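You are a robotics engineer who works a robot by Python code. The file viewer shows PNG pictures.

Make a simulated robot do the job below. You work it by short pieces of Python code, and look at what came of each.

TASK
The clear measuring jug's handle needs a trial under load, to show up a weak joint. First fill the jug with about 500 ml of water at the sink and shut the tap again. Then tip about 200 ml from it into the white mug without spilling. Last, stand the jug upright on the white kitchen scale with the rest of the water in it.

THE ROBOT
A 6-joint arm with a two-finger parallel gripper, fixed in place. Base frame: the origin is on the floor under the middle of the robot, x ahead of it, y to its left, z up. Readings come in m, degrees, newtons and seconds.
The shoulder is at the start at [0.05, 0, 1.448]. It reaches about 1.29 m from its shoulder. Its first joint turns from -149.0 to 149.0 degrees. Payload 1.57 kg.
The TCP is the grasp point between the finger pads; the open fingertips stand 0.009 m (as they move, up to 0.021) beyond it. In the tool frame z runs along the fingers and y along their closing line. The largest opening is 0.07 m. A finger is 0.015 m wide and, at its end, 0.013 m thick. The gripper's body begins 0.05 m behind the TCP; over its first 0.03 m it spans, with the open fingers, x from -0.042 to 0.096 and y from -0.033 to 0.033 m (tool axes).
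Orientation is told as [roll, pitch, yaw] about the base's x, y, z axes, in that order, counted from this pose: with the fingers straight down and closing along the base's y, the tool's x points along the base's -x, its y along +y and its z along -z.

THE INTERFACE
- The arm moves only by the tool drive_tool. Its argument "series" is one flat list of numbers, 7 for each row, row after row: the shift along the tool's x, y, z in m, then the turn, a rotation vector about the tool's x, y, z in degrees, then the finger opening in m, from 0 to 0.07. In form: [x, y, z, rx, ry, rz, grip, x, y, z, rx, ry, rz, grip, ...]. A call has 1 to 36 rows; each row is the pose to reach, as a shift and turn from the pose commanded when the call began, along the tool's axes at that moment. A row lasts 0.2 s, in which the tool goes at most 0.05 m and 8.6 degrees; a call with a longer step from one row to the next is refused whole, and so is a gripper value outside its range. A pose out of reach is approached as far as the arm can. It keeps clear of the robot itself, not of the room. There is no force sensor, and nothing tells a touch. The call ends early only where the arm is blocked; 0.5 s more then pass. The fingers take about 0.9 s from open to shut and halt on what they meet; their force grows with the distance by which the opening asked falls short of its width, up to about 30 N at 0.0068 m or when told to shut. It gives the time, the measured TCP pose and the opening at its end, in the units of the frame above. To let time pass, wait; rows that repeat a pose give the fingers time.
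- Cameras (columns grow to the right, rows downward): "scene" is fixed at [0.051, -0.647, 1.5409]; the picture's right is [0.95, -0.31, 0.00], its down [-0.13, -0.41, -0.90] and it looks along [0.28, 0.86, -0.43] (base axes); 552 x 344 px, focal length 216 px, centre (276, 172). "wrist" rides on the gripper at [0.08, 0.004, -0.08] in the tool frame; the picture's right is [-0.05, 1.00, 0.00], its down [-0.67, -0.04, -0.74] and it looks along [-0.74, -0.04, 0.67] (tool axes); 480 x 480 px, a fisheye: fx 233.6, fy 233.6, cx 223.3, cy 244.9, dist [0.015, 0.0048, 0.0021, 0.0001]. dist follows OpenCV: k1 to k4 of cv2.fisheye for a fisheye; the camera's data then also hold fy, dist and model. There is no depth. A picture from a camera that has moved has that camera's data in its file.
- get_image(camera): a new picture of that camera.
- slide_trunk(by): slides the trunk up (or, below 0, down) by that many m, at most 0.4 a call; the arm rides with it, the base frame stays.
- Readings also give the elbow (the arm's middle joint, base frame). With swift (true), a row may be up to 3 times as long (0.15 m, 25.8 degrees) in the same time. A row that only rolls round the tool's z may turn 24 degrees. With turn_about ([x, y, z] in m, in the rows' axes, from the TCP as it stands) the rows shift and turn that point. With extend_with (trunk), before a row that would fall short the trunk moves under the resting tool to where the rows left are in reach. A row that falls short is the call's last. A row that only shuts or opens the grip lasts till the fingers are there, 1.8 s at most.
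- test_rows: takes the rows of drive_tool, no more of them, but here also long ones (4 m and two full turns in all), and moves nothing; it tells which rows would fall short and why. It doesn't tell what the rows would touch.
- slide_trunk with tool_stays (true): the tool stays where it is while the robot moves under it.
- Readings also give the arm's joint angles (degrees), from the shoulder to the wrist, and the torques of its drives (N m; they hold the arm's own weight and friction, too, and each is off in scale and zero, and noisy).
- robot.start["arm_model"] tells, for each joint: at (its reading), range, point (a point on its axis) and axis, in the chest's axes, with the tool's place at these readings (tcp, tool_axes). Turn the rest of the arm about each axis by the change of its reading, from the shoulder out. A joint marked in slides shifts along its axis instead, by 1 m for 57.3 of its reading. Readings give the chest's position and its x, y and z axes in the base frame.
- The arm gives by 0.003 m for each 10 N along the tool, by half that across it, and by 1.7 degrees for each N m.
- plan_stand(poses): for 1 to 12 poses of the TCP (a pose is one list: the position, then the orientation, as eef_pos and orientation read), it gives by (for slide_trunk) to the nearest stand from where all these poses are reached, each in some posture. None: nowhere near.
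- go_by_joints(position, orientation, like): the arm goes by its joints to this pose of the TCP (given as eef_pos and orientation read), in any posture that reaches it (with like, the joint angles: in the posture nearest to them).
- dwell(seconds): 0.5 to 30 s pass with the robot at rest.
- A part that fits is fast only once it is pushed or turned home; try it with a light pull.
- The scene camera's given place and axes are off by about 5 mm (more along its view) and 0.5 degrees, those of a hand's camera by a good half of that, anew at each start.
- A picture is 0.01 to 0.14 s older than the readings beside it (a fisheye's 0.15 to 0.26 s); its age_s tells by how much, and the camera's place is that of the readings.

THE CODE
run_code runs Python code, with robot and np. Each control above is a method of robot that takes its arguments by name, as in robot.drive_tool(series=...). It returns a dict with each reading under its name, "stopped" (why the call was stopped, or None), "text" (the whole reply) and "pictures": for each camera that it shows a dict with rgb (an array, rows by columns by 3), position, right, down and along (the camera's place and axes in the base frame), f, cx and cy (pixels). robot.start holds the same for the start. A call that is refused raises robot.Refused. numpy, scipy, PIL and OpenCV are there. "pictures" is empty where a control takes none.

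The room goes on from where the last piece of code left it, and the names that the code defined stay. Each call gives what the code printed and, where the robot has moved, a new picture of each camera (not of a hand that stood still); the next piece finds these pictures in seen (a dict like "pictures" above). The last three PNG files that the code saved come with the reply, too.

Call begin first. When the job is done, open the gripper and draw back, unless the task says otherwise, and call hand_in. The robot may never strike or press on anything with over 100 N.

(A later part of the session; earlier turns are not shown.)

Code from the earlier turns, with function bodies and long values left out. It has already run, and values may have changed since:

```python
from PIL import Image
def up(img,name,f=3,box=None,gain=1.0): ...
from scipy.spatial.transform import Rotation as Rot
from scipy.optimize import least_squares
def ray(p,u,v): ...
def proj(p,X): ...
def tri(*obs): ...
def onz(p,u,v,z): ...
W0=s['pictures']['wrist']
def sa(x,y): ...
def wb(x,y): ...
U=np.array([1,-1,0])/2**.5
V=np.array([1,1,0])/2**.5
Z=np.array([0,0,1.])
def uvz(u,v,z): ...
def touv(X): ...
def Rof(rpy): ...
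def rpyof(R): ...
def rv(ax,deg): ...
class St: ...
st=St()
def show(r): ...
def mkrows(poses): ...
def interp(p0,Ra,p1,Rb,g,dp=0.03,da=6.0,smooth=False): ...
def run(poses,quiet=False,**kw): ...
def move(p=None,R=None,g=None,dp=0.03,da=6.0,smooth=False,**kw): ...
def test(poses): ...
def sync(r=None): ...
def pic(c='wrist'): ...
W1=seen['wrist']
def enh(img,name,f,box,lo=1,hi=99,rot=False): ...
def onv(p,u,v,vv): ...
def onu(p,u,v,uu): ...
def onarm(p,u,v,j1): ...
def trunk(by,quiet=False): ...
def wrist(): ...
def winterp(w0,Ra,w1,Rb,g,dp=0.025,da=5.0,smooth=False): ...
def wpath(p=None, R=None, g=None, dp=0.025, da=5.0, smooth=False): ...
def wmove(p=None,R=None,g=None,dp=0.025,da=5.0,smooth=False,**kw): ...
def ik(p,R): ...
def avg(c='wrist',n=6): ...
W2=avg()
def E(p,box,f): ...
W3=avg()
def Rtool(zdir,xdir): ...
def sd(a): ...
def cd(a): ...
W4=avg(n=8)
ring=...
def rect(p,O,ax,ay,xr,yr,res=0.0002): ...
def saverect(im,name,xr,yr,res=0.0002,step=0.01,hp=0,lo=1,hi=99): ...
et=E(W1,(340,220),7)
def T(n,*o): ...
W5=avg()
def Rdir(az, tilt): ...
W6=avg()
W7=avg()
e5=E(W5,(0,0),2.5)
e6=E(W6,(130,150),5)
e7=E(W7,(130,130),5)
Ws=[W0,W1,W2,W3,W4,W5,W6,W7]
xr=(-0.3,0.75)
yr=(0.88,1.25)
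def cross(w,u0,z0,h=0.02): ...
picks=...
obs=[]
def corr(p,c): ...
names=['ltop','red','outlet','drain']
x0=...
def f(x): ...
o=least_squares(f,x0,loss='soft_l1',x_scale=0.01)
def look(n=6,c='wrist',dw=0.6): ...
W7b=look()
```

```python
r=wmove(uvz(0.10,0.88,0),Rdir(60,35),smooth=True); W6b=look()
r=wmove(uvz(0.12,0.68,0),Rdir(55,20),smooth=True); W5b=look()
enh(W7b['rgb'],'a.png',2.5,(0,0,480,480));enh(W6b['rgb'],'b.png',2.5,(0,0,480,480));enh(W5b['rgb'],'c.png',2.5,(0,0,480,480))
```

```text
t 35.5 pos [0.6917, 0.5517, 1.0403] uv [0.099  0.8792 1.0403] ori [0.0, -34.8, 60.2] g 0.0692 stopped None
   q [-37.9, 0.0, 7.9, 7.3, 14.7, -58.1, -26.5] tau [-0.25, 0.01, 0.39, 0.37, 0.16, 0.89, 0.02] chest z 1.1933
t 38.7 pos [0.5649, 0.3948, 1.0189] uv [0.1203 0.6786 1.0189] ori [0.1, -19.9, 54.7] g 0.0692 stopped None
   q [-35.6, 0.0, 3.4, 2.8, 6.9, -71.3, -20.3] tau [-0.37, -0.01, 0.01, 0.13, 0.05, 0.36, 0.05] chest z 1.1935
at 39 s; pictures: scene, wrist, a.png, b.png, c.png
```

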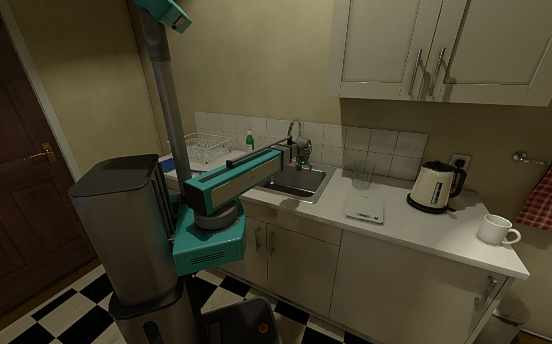

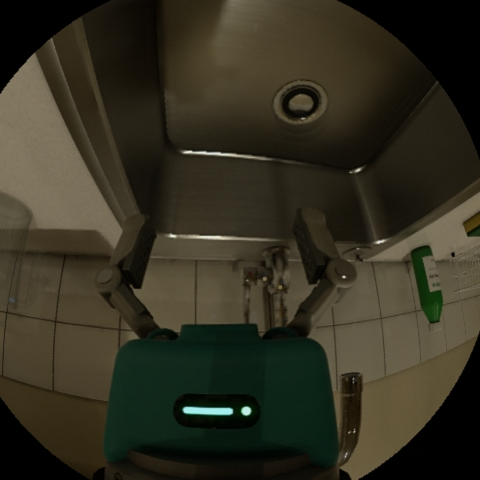

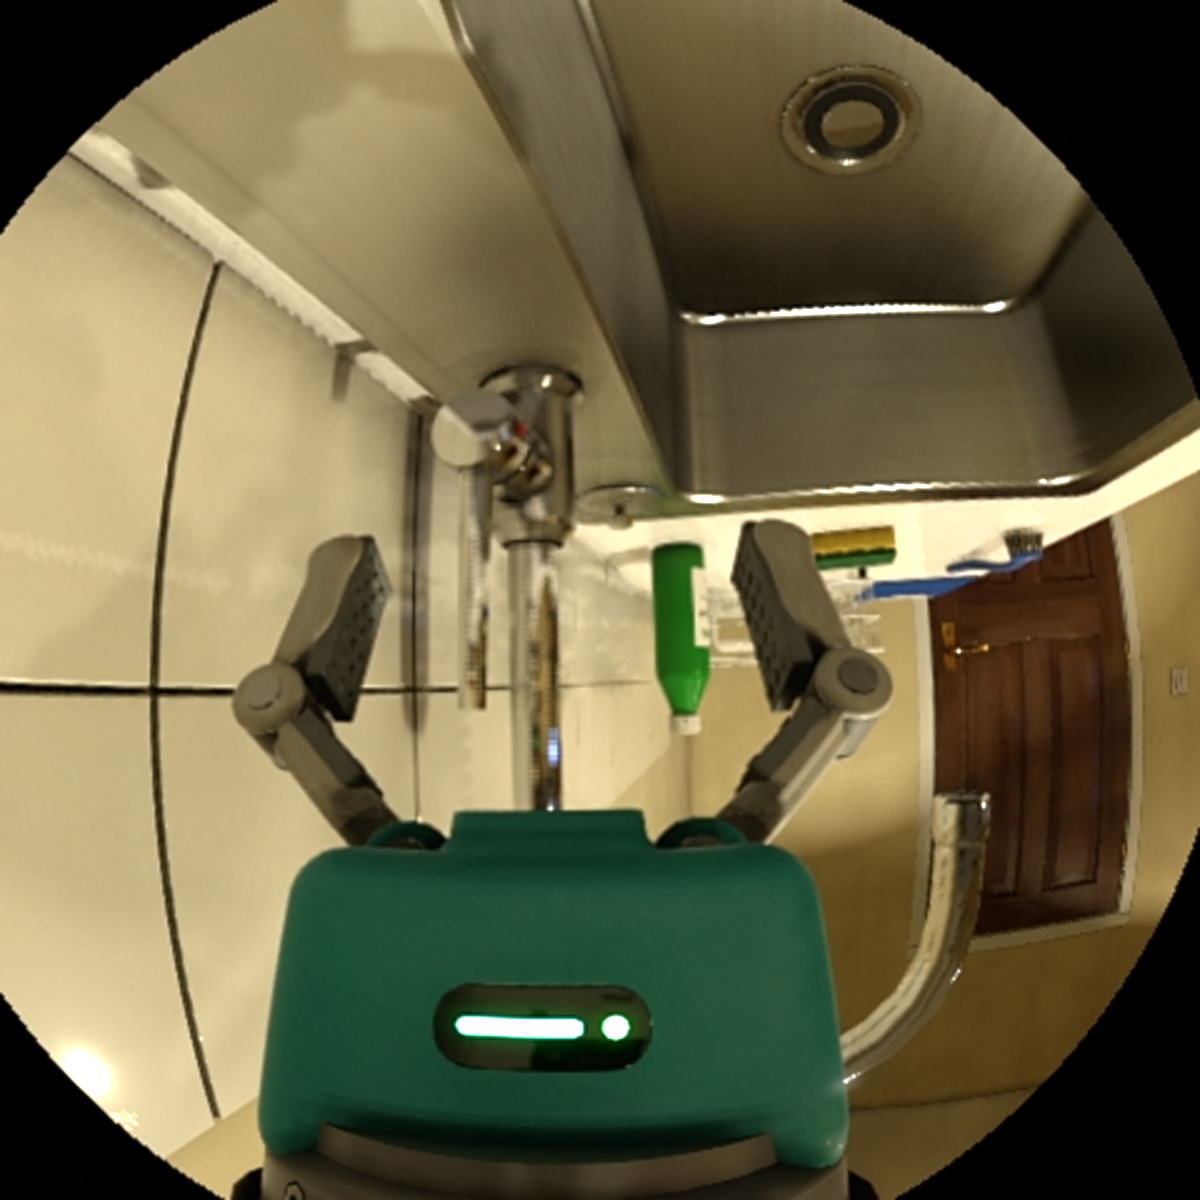

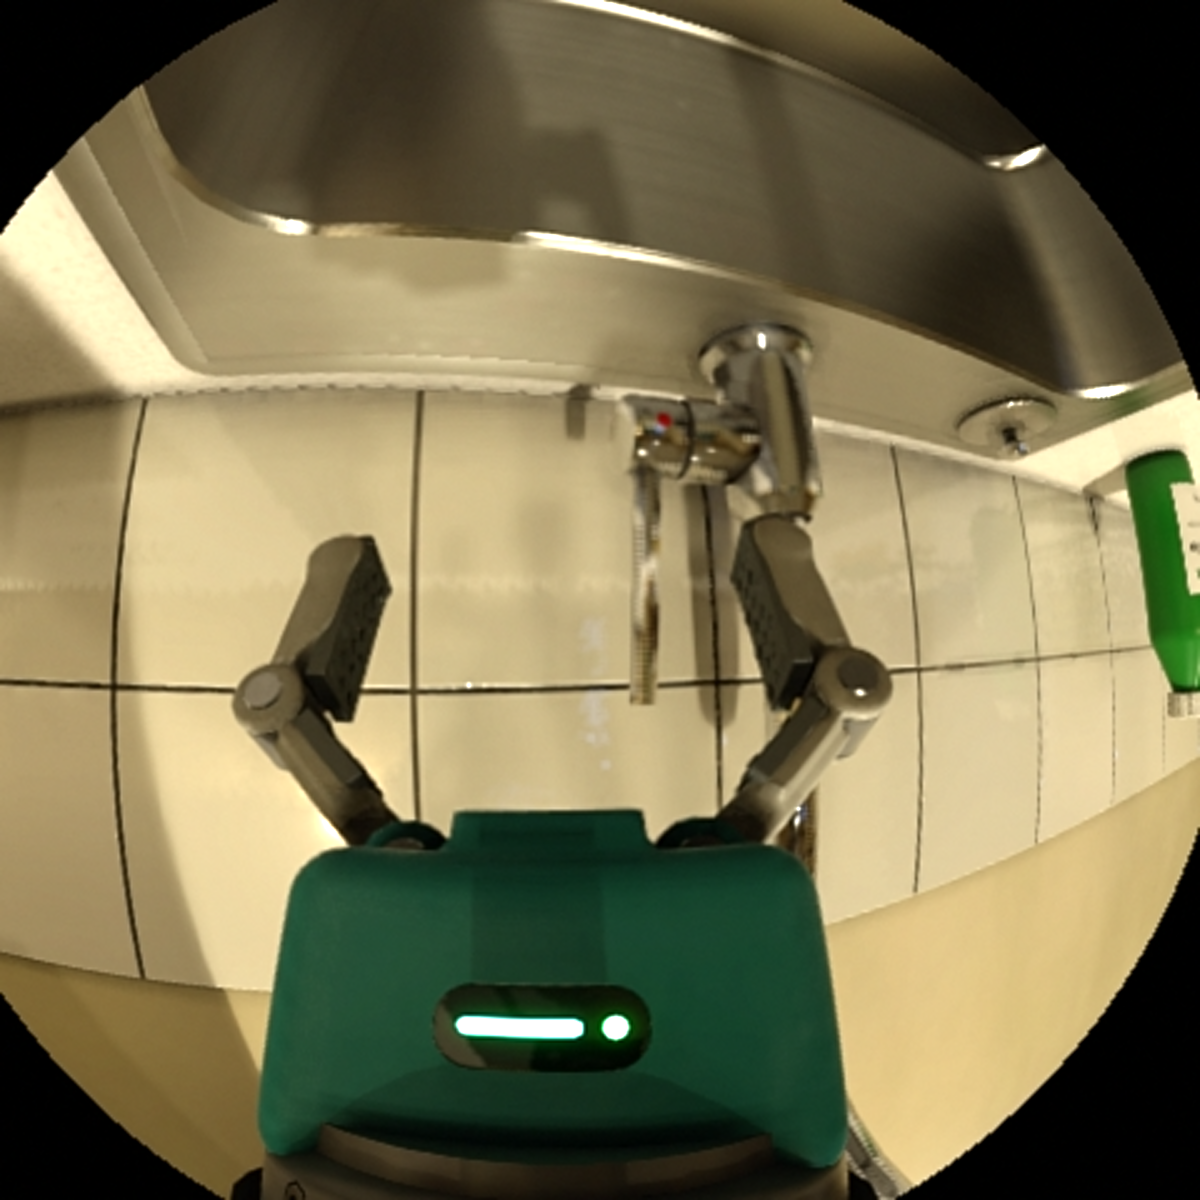

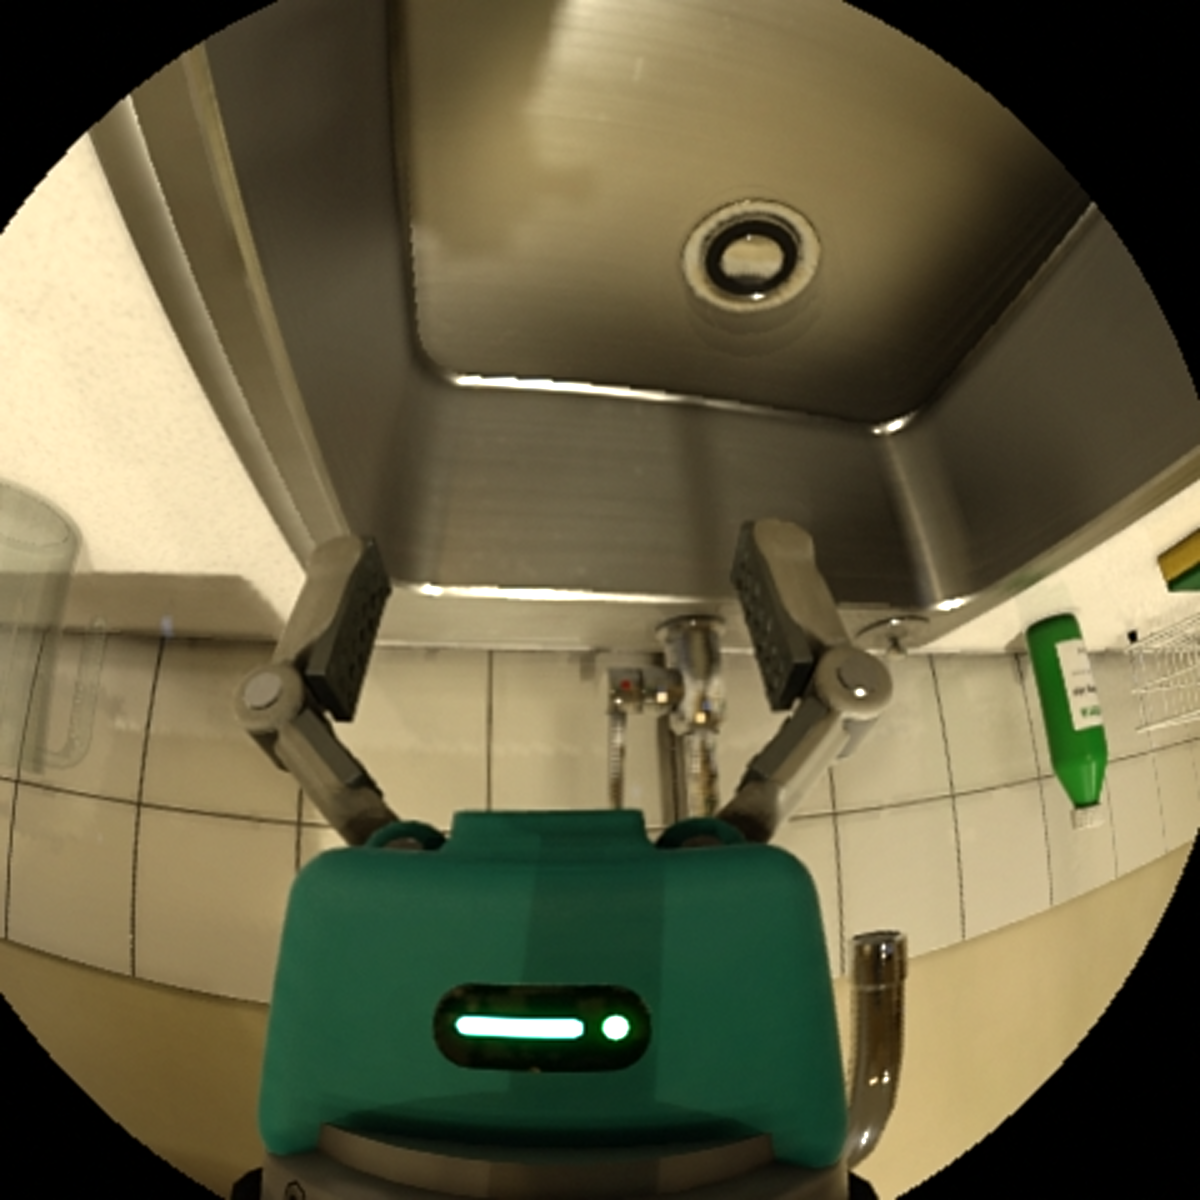

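```python
r=wmove(uvz(0.27,0.70,0),Rdir(-20,25),smooth=True); W8=look()
r=wmove(uvz(0.32,0.885,0),Rdir(-45,25),smooth=True); W4b=look(8)
r=trunk(0.11)
r=wmove(uvz(0.35,0.885,0),Rdir(-45,-5),smooth=True); W3b=look(8)
enh(W8['rgb'],'a.png',5,(220,160,440,360));enh(W4b['rgb'],'b.png',5,(100,130,320,340));enh(W3b['rgb'],'c.png',5,(100,130,320,340))
```

```text
t 44.4 pos [0.6857, 0.3039, 1.0236] uv [0.27   0.6998 1.0236] ori [-0.2, -25.0, -20.0] g 0.0692 stopped None
   q [-30.5, 0.0, 5.2, 4.6, -19.8, -74.6, 53.2] tau [-0.39, -0.02, -0.11, -0.2, -0.34, 0.32, 0.05] chest z 1.193
t 48.2 pos [0.851, 0.3989, 1.0245] uv [0.3197 0.8838 1.0245] ori [0.1, -25.1, -45.0] g 0.0692 stopped None
   q [-31.3, 0.0, 11.5, 11.0, -24.4, -84.2, 77.5] tau [0.31, 0.01, -0.09, -0.43, -0.4, 0.18, -0.04] chest z 1.193
t 50.6 pos [0.8525, 0.3992, 1.1346] uv [0.3205 0.8851 1.1346] ori [0.0, -24.9, -44.9] g 0.0692 stopped None
   q [-31.3, 0.0, 11.5, 11.0, -24.3, -84.2, 77.5] tau [-0.07, 0.01, -0.55, -0.49, -0.43, 0.13, 0.02] chest z 1.3039
t 52.9 pos [0.8716, 0.3768, 1.1173] uv [0.3499 0.8828 1.1173] ori [0.0, 5.0, -44.9] g 0.0692 stopped None
   q [-23.6, 0.0, 12.6, 12.1, 4.7, -91.8, 68.6] tau [-0.21, 0.01, -0.15, -0.15, 0.09, -0.02, -0.02] chest z 1.3023
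at 53 s; pictures: scene, wrist, a.png, b.png, c.png
```

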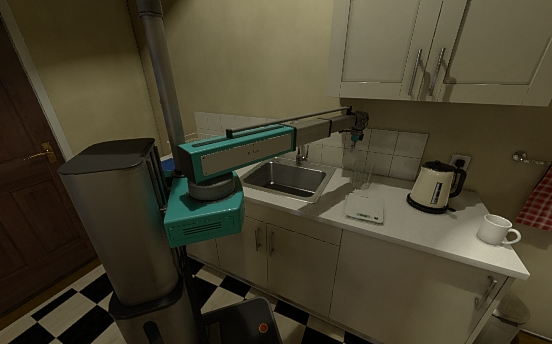

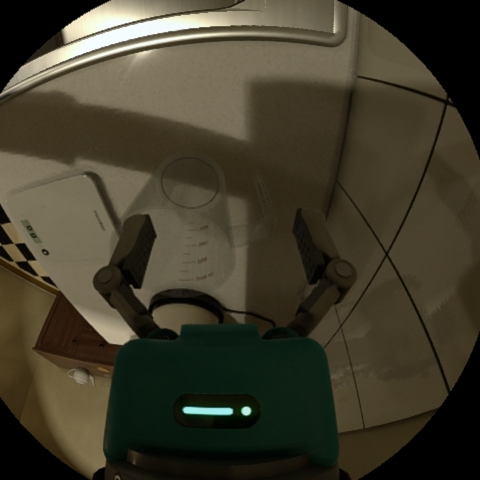

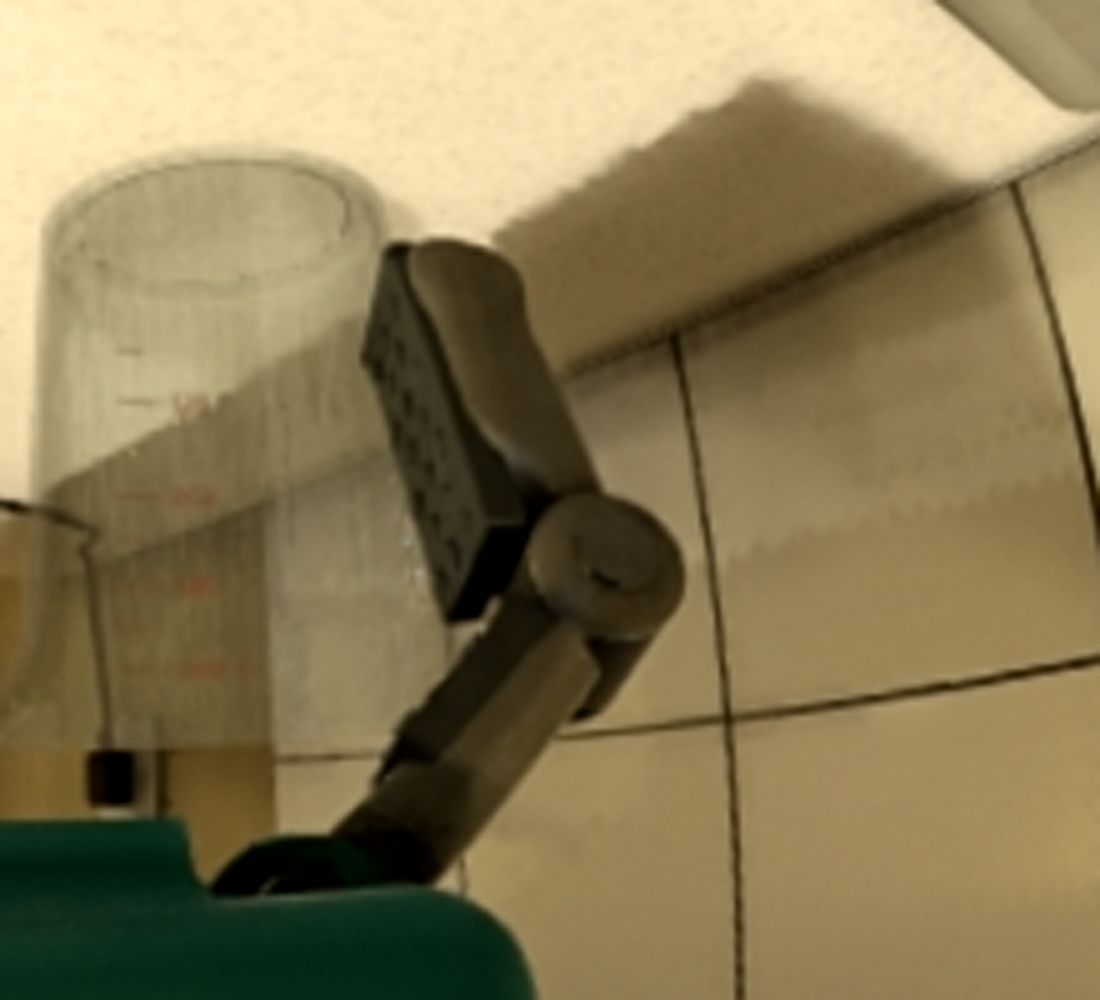

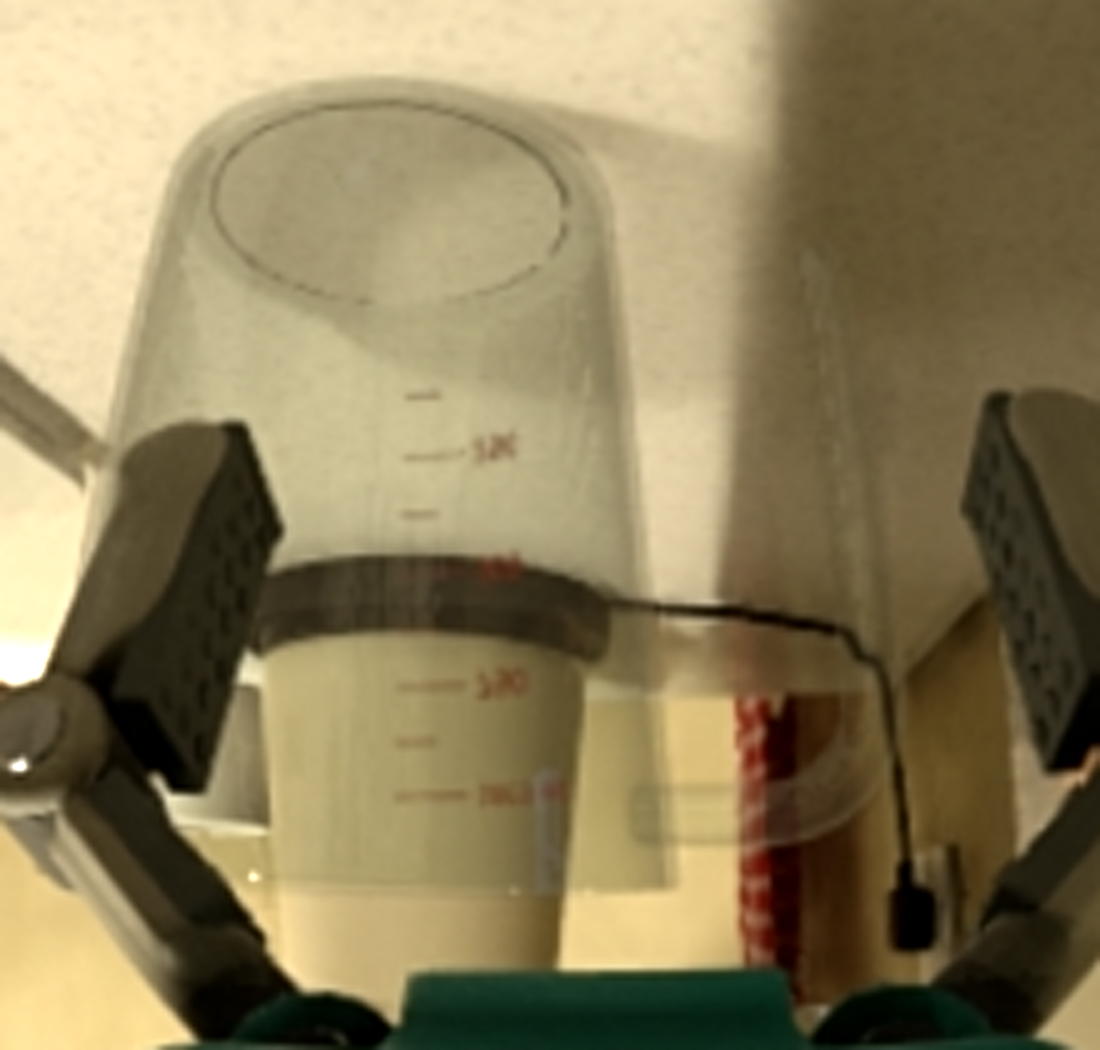

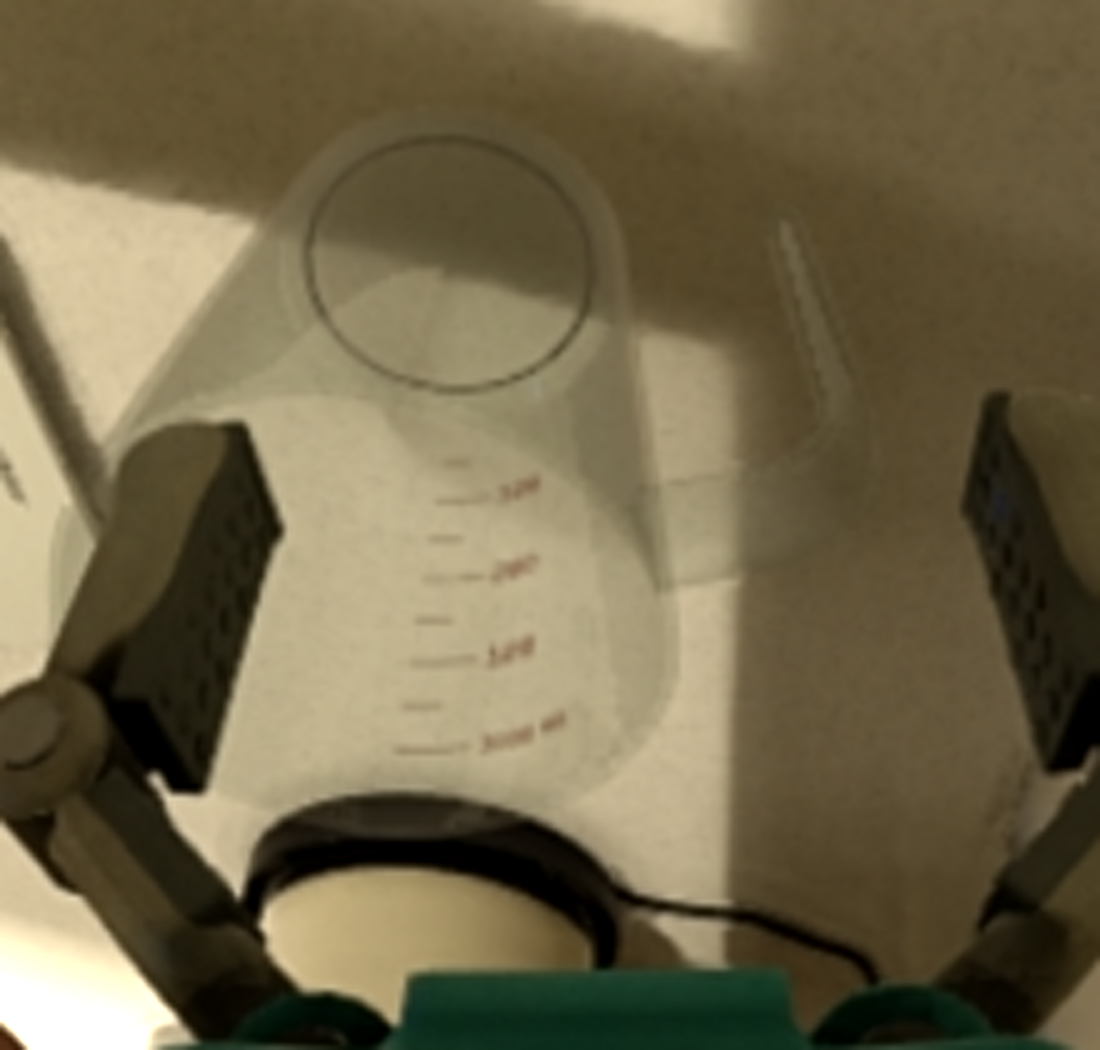

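```python
r=wmove(uvz(0.412,0.915,0),Rdir(58,0),smooth=True); W9=look(8)
enh(W9['rgb'],'a.png',4,(80,20,370,330))
```

```text
t 60.1 pos [0.9369, 0.3553, 1.1165] uv [0.4113 0.9137 1.1165] ori [0.1, 0.3, 57.9] g 0.0692 stopped None
   q [-21.8, 0.0, 13.9, 13.4, 0.0, -90.2, -36.1] tau [-0.15, 0.0, -0.1, -0.17, -0.02, 0.01, -0.03] chest z 1.3028
at 61 s; pictures: scene, wrist, a.png
```

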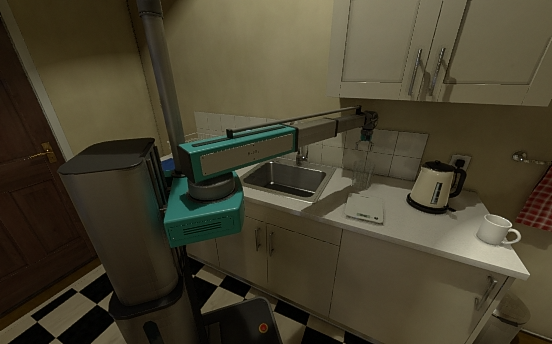

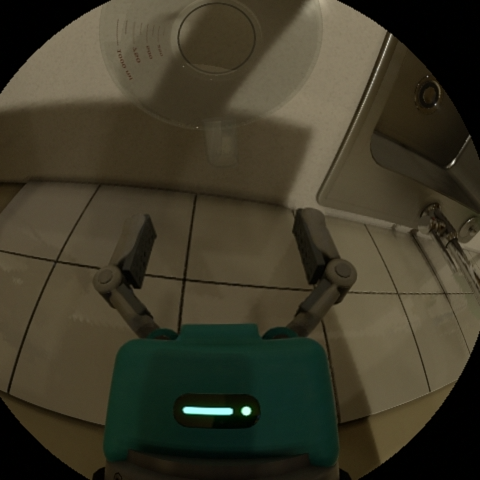

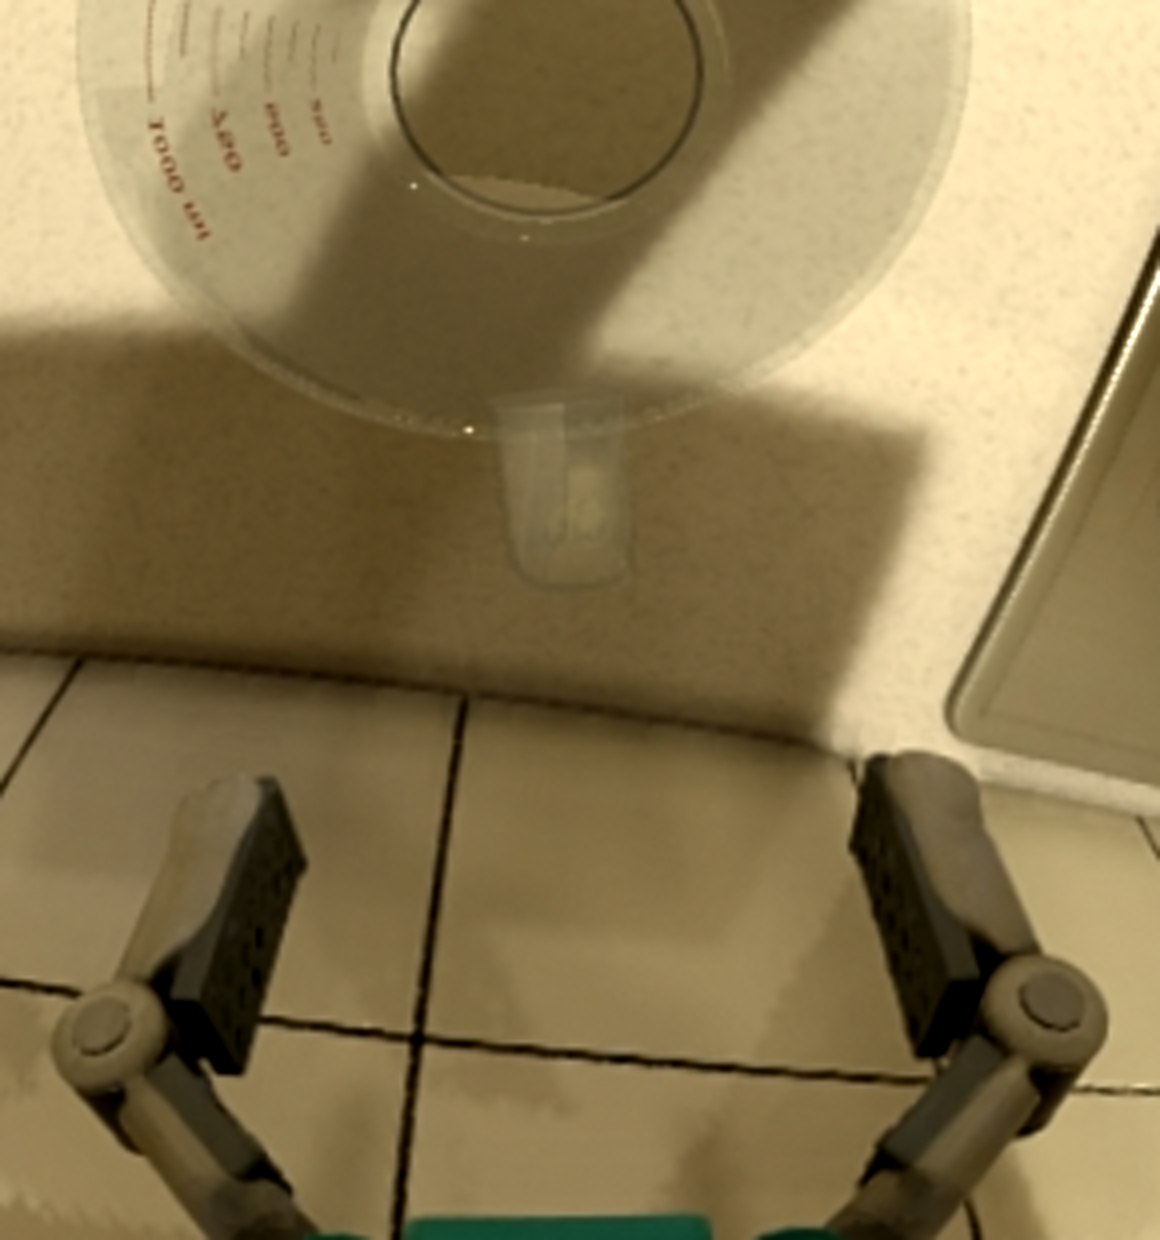

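```python
g7=E(W7b,(0,0),2.5);g6=E(W6b,(0,0),2.5);g5=E(W5b,(0,0),2.5)
g8=E(W8,(220,160),5);g4=E(W4b,(100,130),5);g3=E(W3b,(100,130),5);g9=E(W9,(80,20),4)
tiles=[g7(154,689),g7(415,689),g6(114,686),g6(414,690),g6(717,680),g6(920,668),g6(1038,658),g5(17,781),g5(140,802),g5(299,823),g5(951,795),g8(727,717),g9(419,1040),(W9,55,261),(W3b,386,252),(W0,472.45,247.7),(W0,432.8,272.6),(W0,391.2,295.3)]
obs=[]
for p,a,b in tiles:
    X=touv(onv(p,a,b,1.035)); px,X2=cross(p,X[0],X[2],0.015); i=int(round((X[0]-0.13)/0.149)); print(i,np.round([a,b],1),px,X2)
    obs.append((p,('tile',i),px))
for n,l in {'ltop':[g6(642,703),g7(473,708)],'red':[g6(663,420),g7(519,430),g5(626,685)],'outlet':[g5(878,937),g7(961,797)],'drain':[g5(751,255),g7(850,120),(W9,427.5,94)]}.items():
    for p,a,b in l: obs.append((p,n,np.array([a,b])))
ring={'4':[g4(*a) for a in [(212,190),(568,195),(390,102),(270,120),(500,125),(330,296),(500,285),(245,257)]],
'3':[g3(*a) for a in [(306,255),(593,270),(445,136),(460,391),(345,172),(555,182),(345,345),(555,355)]],
'9':[g9(*a) for a in [(394,70),(701,70),(545,213),(440,175),(655,175)]],
'8':[g8(*a) for a in [(347,215),(240,160),(130,177),(200,293),(310,262)]]}
pads=[((375,537),-1,1),((392,590),-1,-1),((745,522),1,1),((731,578),1,-1)]
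Cp=W7b['R'].T@(W7b['position']-W7b['tcp']); CM=W7b['R'].T@np.stack([W7b['right'],W7b['down'],W7b['along']],1)
WT=dict(W7b);WT.update(position=Cp,right=CM[:,0],down=CM[:,1],along=CM[:,2])
def f(x):
    c=x[:6];r=list(c[:3]/0.003)+list(c[3:]/0.005)
    for p,n,px in obs:
        if isinstance(n,tuple): X=uvz(x[6]+n[1]*x[9],x[7]+n[1]*x[10],x[8])
        else: j=11+3*names.index(n); X=uvz(*x[j:j+3])
        r+=list((proj(corr(p,c),X)[0]-px)/0.7)
    for k in ring:
        for p,a,b in ring[k]:
            q=corr(p,c); r.append((np.linalg.norm(touv(onz(q,a,b,x[25]))[:2]-x[23:25])-x[26])/0.001)
    return np.array(r)
o=least_squares(f,x0,loss='soft_l1',x_scale=0.01);print(o.x[:3]*1000,np.degrees(o.x[3:6]));print(o.x[6:]);print(np.round(o.fun,1))
CAL=o.x[:6].copy()
for cc in (np.zeros(6),CAL):
    q=corr(WT,cc)
    for (a,b),sy in [((375,537),-1),((392,590),-1),((352,719),-1),((331,682),-1),((745,522),1),((731,578),1),((772,708),1),((793,662),1)]:
        oo,d=ray(q,(a+.5)/2.5-.5,(b+.5)/2.5-.5); print((oo+d*(sy*0.035-oo[1])/d[1])*1000)
    print()
```

```text
0 [ 61.3 275.3] [ 61.2692 276.2838] [0.1383 1.035  1.0622]
-1 [165.7 275.3] [165.2279 275.5006] [-0.0064  1.035   1.0613]
1 [ 45.3 274.1] [ 44.9367 274.326 ] [0.2801 1.035  1.0614]
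0 [165.3 275.7] [165.0316 276.2874] [0.1317 1.035  1.0622]
-1 [286.5 271.7] [286.4246 272.5669] [-0.0169  1.035   1.0625]
-2 [367.7 266.9] [367.0082 267.3646] [-0.1663  1.035   1.0631]
-3 [414.9 262.9] [414.54   263.2291] [-0.3164  1.035   1.0639]
3 [  6.5 312.1] [  6.4487 312.0934] [0.5778 1.035  1.0596]
2 [ 55.7 320.5] [ 55.2235 321.181 ] [0.4292 1.035  1.0603]
1 [119.3 328.9] [119.1942 329.0105] [0.2804 1.035  1.0608]
-3 [380.1 317.7] [380.5564 317.7325] [-0.3149  1.035   1.0629]
2 [365. 303.] [365.0199 303.2354] [0.4237 1.035  1.0631]
2 [184.4 279.6] [183.8777 279.2819] [0.4307 1.035  1.0665]
3 [ 55 261] [ 55.8313 261.064 ] [0.5784 1.035  1.0661]
2 [386 252] [386.2582 253.7728] [0.4194 1.035  1.0716]
1 [472.4 247.7] [472.446 247.701] [0.2785 1.035  1.0696]
2 [432.8 272.6] [432.7881 272.5844] [0.4277 1.035  1.0685]
3 [391.2 295.3] [391.24   295.2357] [0.5768 1.035  1.0674]
[0.501  0.6827 4.1346] [-0.2183 -0.0747 -0.2737]
[ 0.1306  1.0412  1.0633  0.1496  0.0003  0.0468  0.9764  1.069   0.0382  0.9613  0.964  -0.0204  0.7868  1.1178 -0.0199  0.7721  0.7369  0.4337
  0.8299  0.912   0.0407]
[ 0.2  0.2  1.4 -0.8 -0.3 -1.   0.3 -0.5  0.4  0.4  0.3 -0.2 -0.  -0.5 -0.1 -0.1 -0.3 -0.1 -0.4 -0.2 -0.   0.4 -0.1  0.4 -0.2  0.6  0.3  0.7  0.5
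  0.4 -0.1 -0.1  0.3 -0.2  0.   0.8 -0.5  0.1 -0.2  0.   0.   0.  -0.  -0.2  0.   0.2  0.4  0.  -0.1 -0.2 -0.4  0.3 -0.   0.4 -0.1 -0.5 -0.2 -0.3
 -0.   0.2  0.1  0.2 -0.5 -0.  -0.7  0.3  0.5 -0.1 -1.3 -0.3 -0.1  0.1  0.2  0.4 -0.2  0.3 -0.   0.2 -0.3  0.2 -0.2 -0.1  0.6 -2.5 -0.2  1.3  7.2
  0. ]
[ 10.2526 -35.       4.6981]
[ -3.823  -35.       3.9662]
[ -0.5121 -35.     -29.7023]
[  9.9674 -35.     -29.4182]
[12.8567 35.      1.6557]
[-2.7056 35.      2.7635]
[  0.5854  35.     -30.4992]
[ 13.5373  35.     -30.906 ]

[  6.1594 -35.       6.7046]
[ -8.0183 -35.       5.9938]
[ -4.8791 -35.     -27.581 ]
[  5.7151 -35.     -27.2885]
[ 9.2896 35.      3.5622]
[-6.1483 35.      4.5318]
[ -2.3753  35.     -28.8149]
[ 10.4056  35.     -29.1299]
at 61 s; pictures: none, as the robot has not moved
```

```python
def C(p): return corr(p,CAL)
JC=np.array([0.4337,0.8299]); O=uvz(*JC,0)
ang=13
hd=V*cd(ang)-U*sd(ang); ht=np.cross(Z,hd)
xr=(-0.08,0.13);yr=(-0.08,0.08)
saverect(rect(C(W9),O+Z*1.046,hd,ht,xr,yr),'a.png',xr,yr,hp=25)
yr=(0.90,1.08)
saverect(rect(C(W4b),O,hd,Z,xr,yr),'b.png',xr,yr,hp=25)
saverect(rect(C(W3b),O,hd,Z,xr,yr),'c.png',xr,yr,hp=25)
```

```text
at 61 s; pictures: a.png, b.png, c.png
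```

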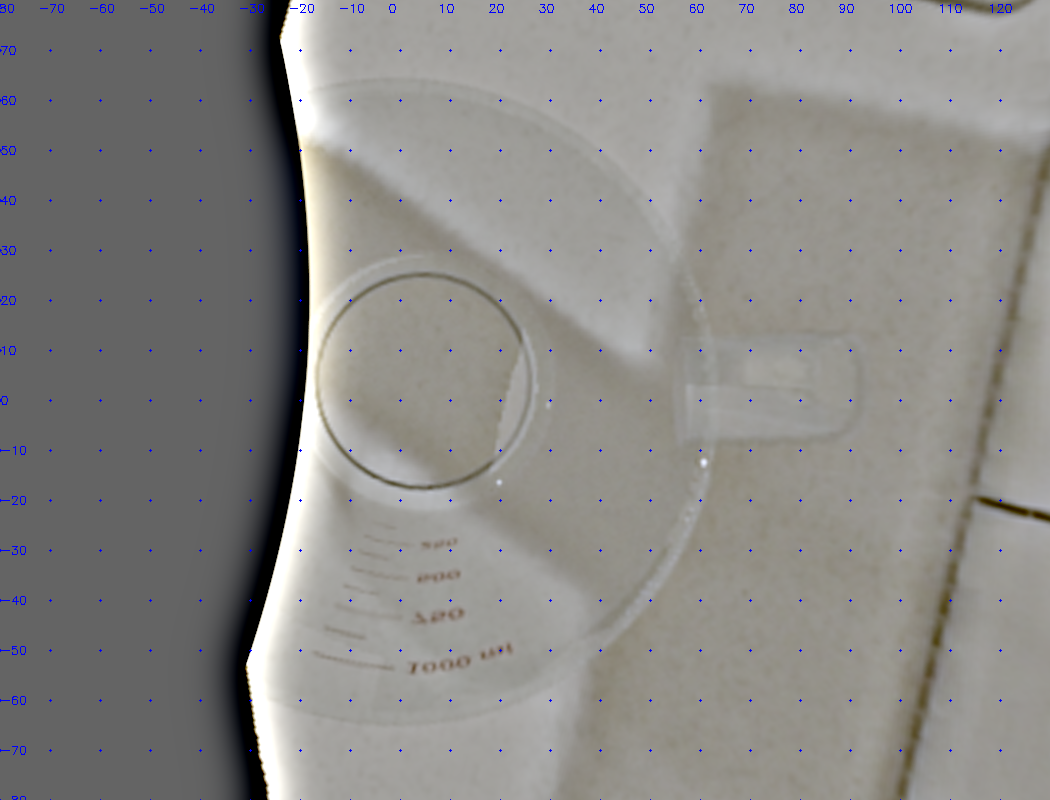

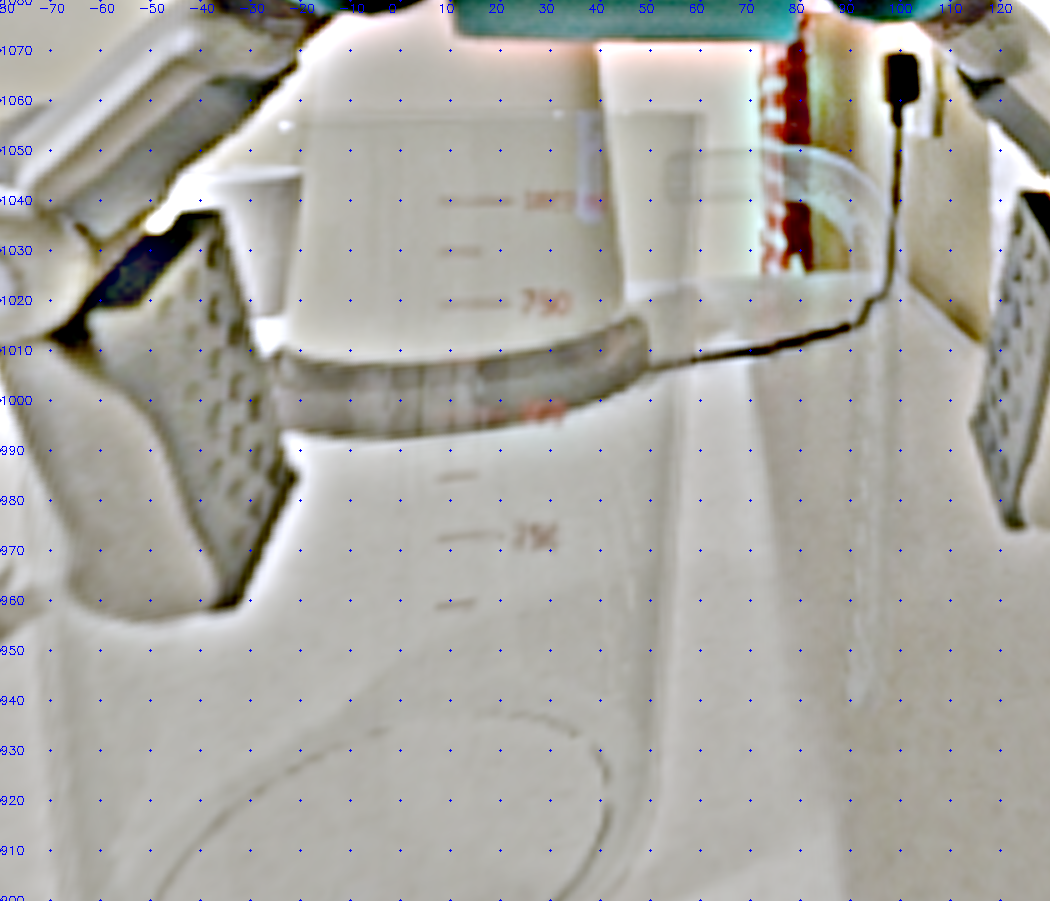

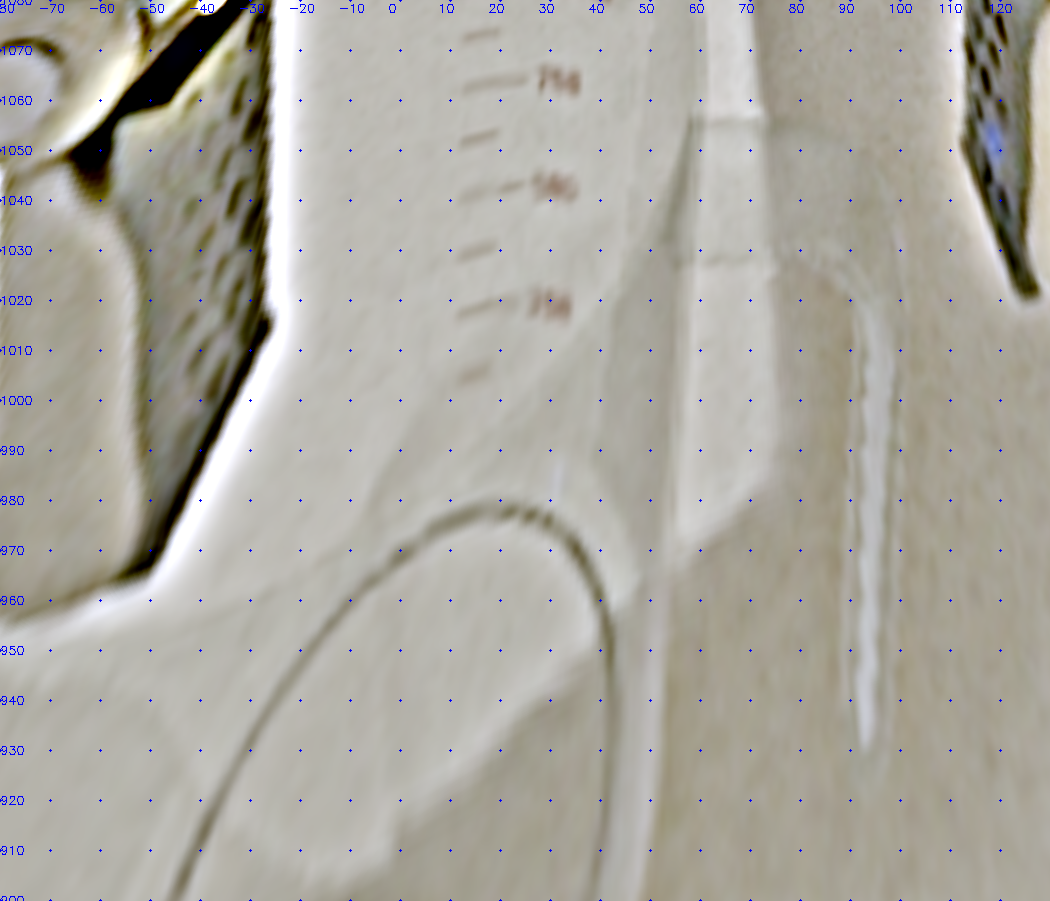

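```python
ang=15; hd=V*cd(ang)-U*sd(ang); RH=0.0945
G=O+hd*RH
r=wmove(G,Rdir(45+ang,0),smooth=True)
r=trunk(1.06-st.p[2]); Wa=look(4)
r=trunk(1.019-st.p[2]); Wb=look(6); show(st.last); print(touv(G),touv(st.p))
enh(Wa['rgb'],'a.png',4,(80,20,370,330));enh(Wb['rgb'],'b.png',4,(80,20,370,330))
```

```text
t 61.3 pos [0.9405, 0.3616, 1.1168] uv [0.4093 0.9207 1.1168] ori [0.1, 0.2, 59.9] g 0.0692 stopped None
   q [-22.1, 0.0, 14.0, 13.5, -0.1, -90.2, -37.8] tau [-0.04, -0.01, -0.67, -0.46, -0.05, -0.07, 0.04] chest z 1.3028
t 62.5 pos [0.94, 0.3598, 1.0586] uv [0.4103 0.9191 1.0586] ori [0.1, 0.2, 59.9] g 0.0692 stopped None
   q [-22.1, 0.0, 14.0, 13.5, 0.0, -90.2, -37.8] tau [-0.05, -0.01, -0.21, -0.05, -0.01, -0.01, 0.0] chest z 1.2454
t 64.0 pos [0.9405, 0.3608, 1.0157] uv [0.4099 0.9202 1.0157] ori [0.1, 0.2, 59.9] g 0.0692 stopped None
   q [-22.1, 0.0, 14.0, 13.6, 0.0, -90.2, -37.8] tau [-0.03, 0.01, -0.46, -0.23, -0.02, -0.07, 0.01] chest z 1.2021
t 64.7 pos [0.941, 0.3607, 1.017] uv [0.4103 0.9204 1.017 ] ori [0.1, 0.2, 59.9] g 0.0692 stopped None
   q [-22.1, 0.0, 14.0, 13.6, 0.0, -90.2, -37.8] tau [-0.01, 0.01, -0.05, -0.28, -0.01, -0.01, 0.0] chest z 1.2027
[0.4092 0.9212 0.    ] [0.4092 0.9212 1.0176]
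at 65 s; pictures: scene, wrist, a.png, b.png
```

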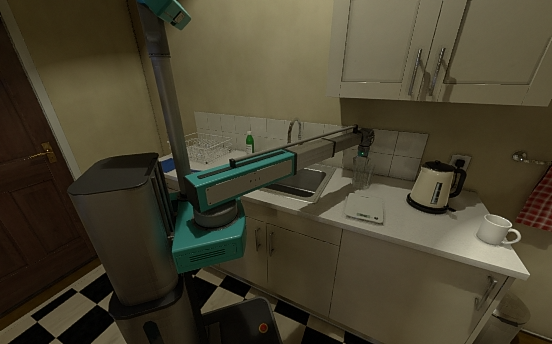

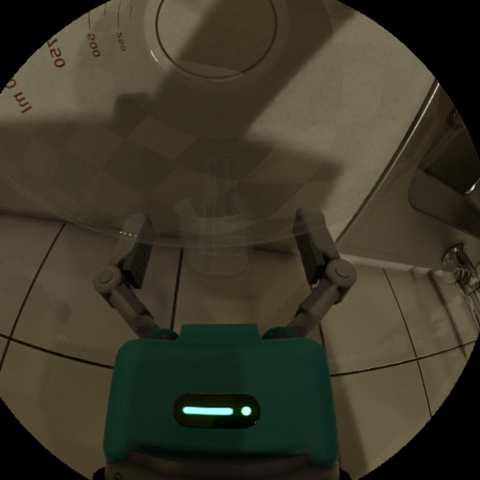

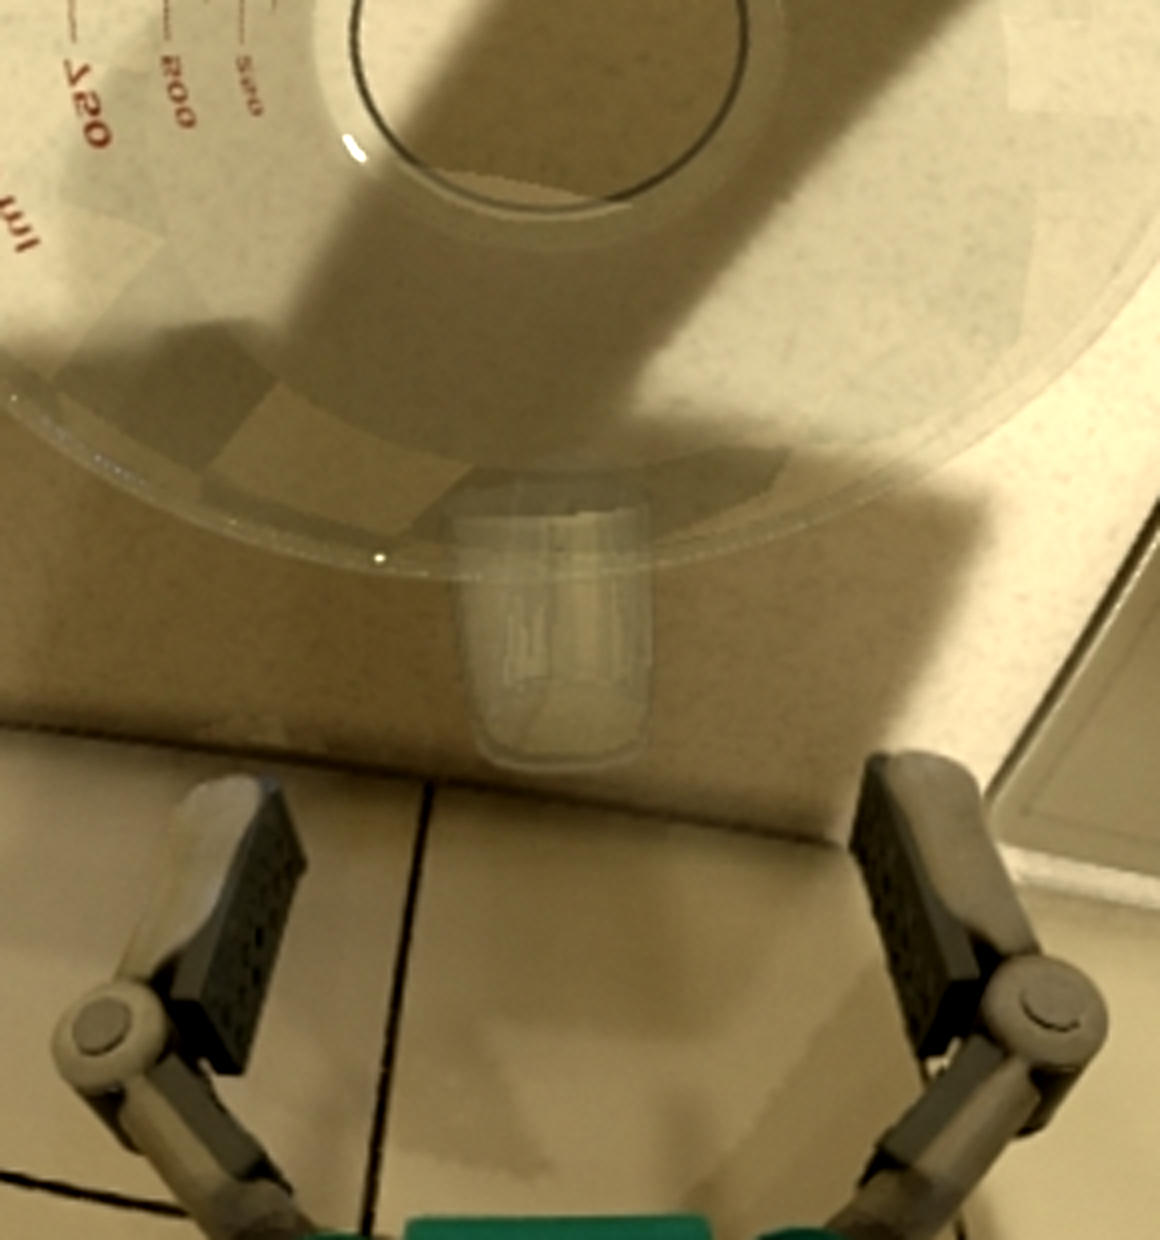

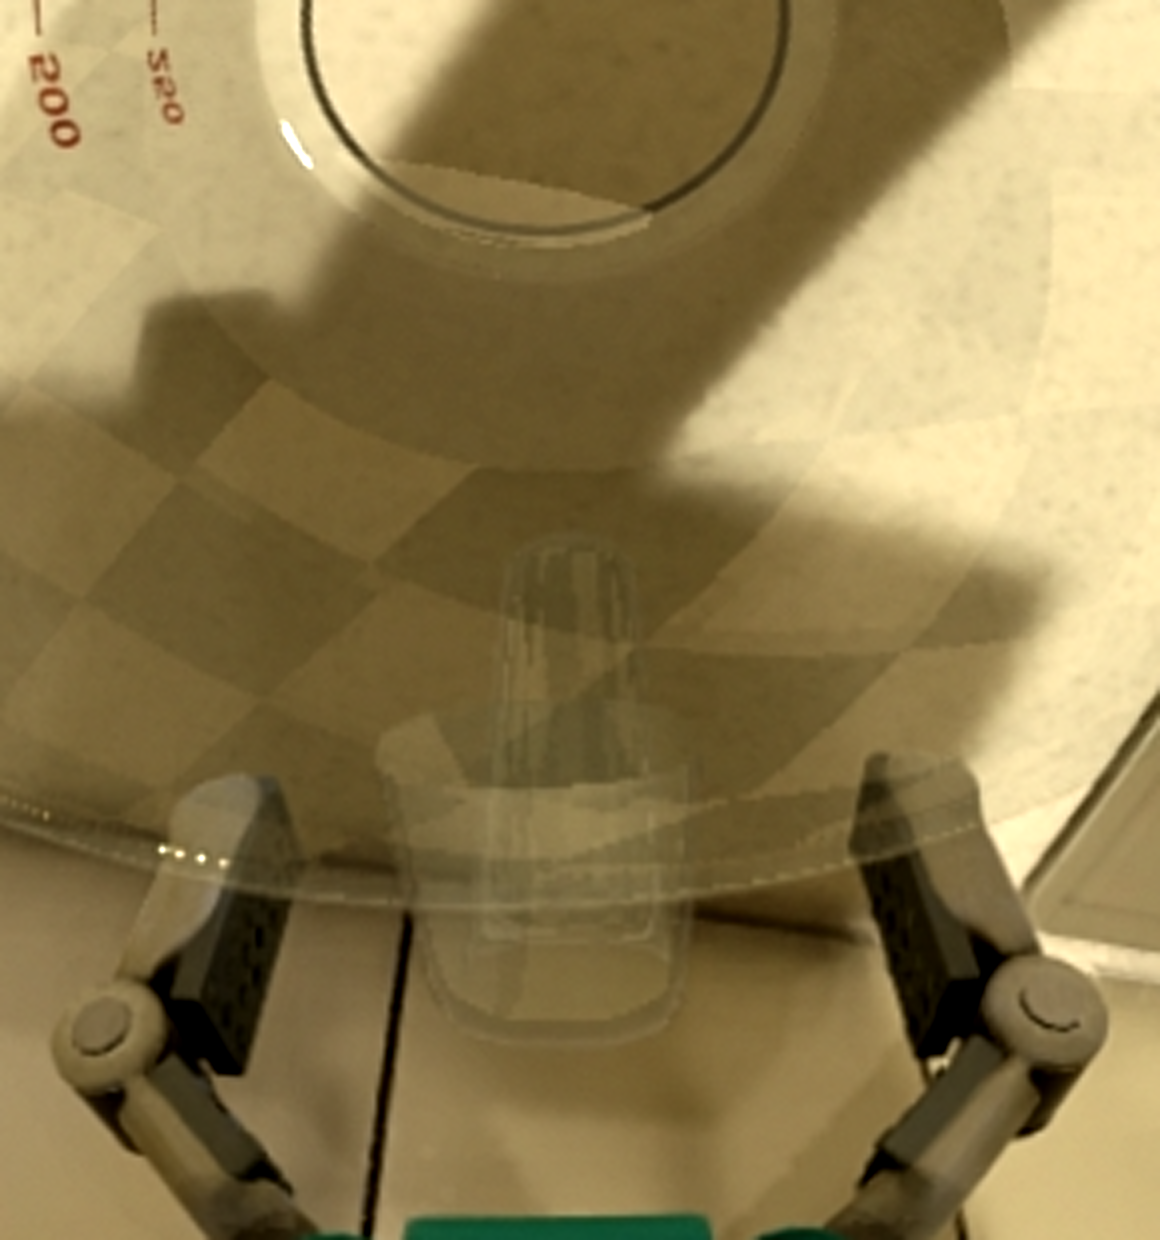

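```python
def grip(g,n=1,**kw): return run([(st.p,st.R,g)]*n,**kw)
r=run([(st.p,st.R,g) for g in (0.04,0.03,0.024,0.018,0.012,0.0,0.0)])
Wc=look(4); show(st.last)
r=trunk(0.02); Wd=look(4); show(st.last)
enh(Wc['rgb'],'a.png',4,(80,20,370,330));enh(Wd['rgb'],'b.png',4,(80,20,370,330))
```

```text
t 67.5 pos [0.9409, 0.3605, 1.017] uv [0.4104 0.9202 1.017 ] ori [0.1, 0.3, 59.9] g 0.0221 stopped None
   q [-22.1, 0.0, 14.0, 13.6, -0.1, -90.3, -37.8] tau [-0.04, -0.01, 0.34, 0.52, 0.02, 0.0, -0.01] chest z 1.2027
t 68.0 pos [0.9409, 0.3606, 1.017] uv [0.4103 0.9203 1.017 ] ori [0.1, 0.3, 59.9] g 0.0221 stopped None
   q [-22.1, 0.0, 14.0, 13.6, -0.1, -90.3, -37.8] tau [0.06, 0.01, 0.35, 0.37, 0.02, 0.0, -0.02] chest z 1.2027
t 69.0 pos [0.9387, 0.3606, 1.0372] uv [0.4088 0.9187 1.0372] ori [0.1, 0.4, 60.0] g 0.0221 stopped None
   q [-22.1, 0.0, 14.0, 13.5, -0.1, -90.4, -37.8] tau [-0.13, 0.03, -0.35, -0.29, -0.1, -0.11, 0.05] chest z 1.2233
t 69.6 pos [0.9387, 0.3606, 1.0372] uv [0.4088 0.9187 1.0372] ori [0.1, 0.4, 60.0] g 0.0221 stopped None
   q [-22.1, 0.0, 14.0, 13.5, -0.1, -90.4, -37.8] tau [0.27, 0.01, -0.6, -0.53, -0.01, -0.01, -0.01] chest z 1.2232
at 70 s; pictures: scene, wrist, a.png, b.png
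```

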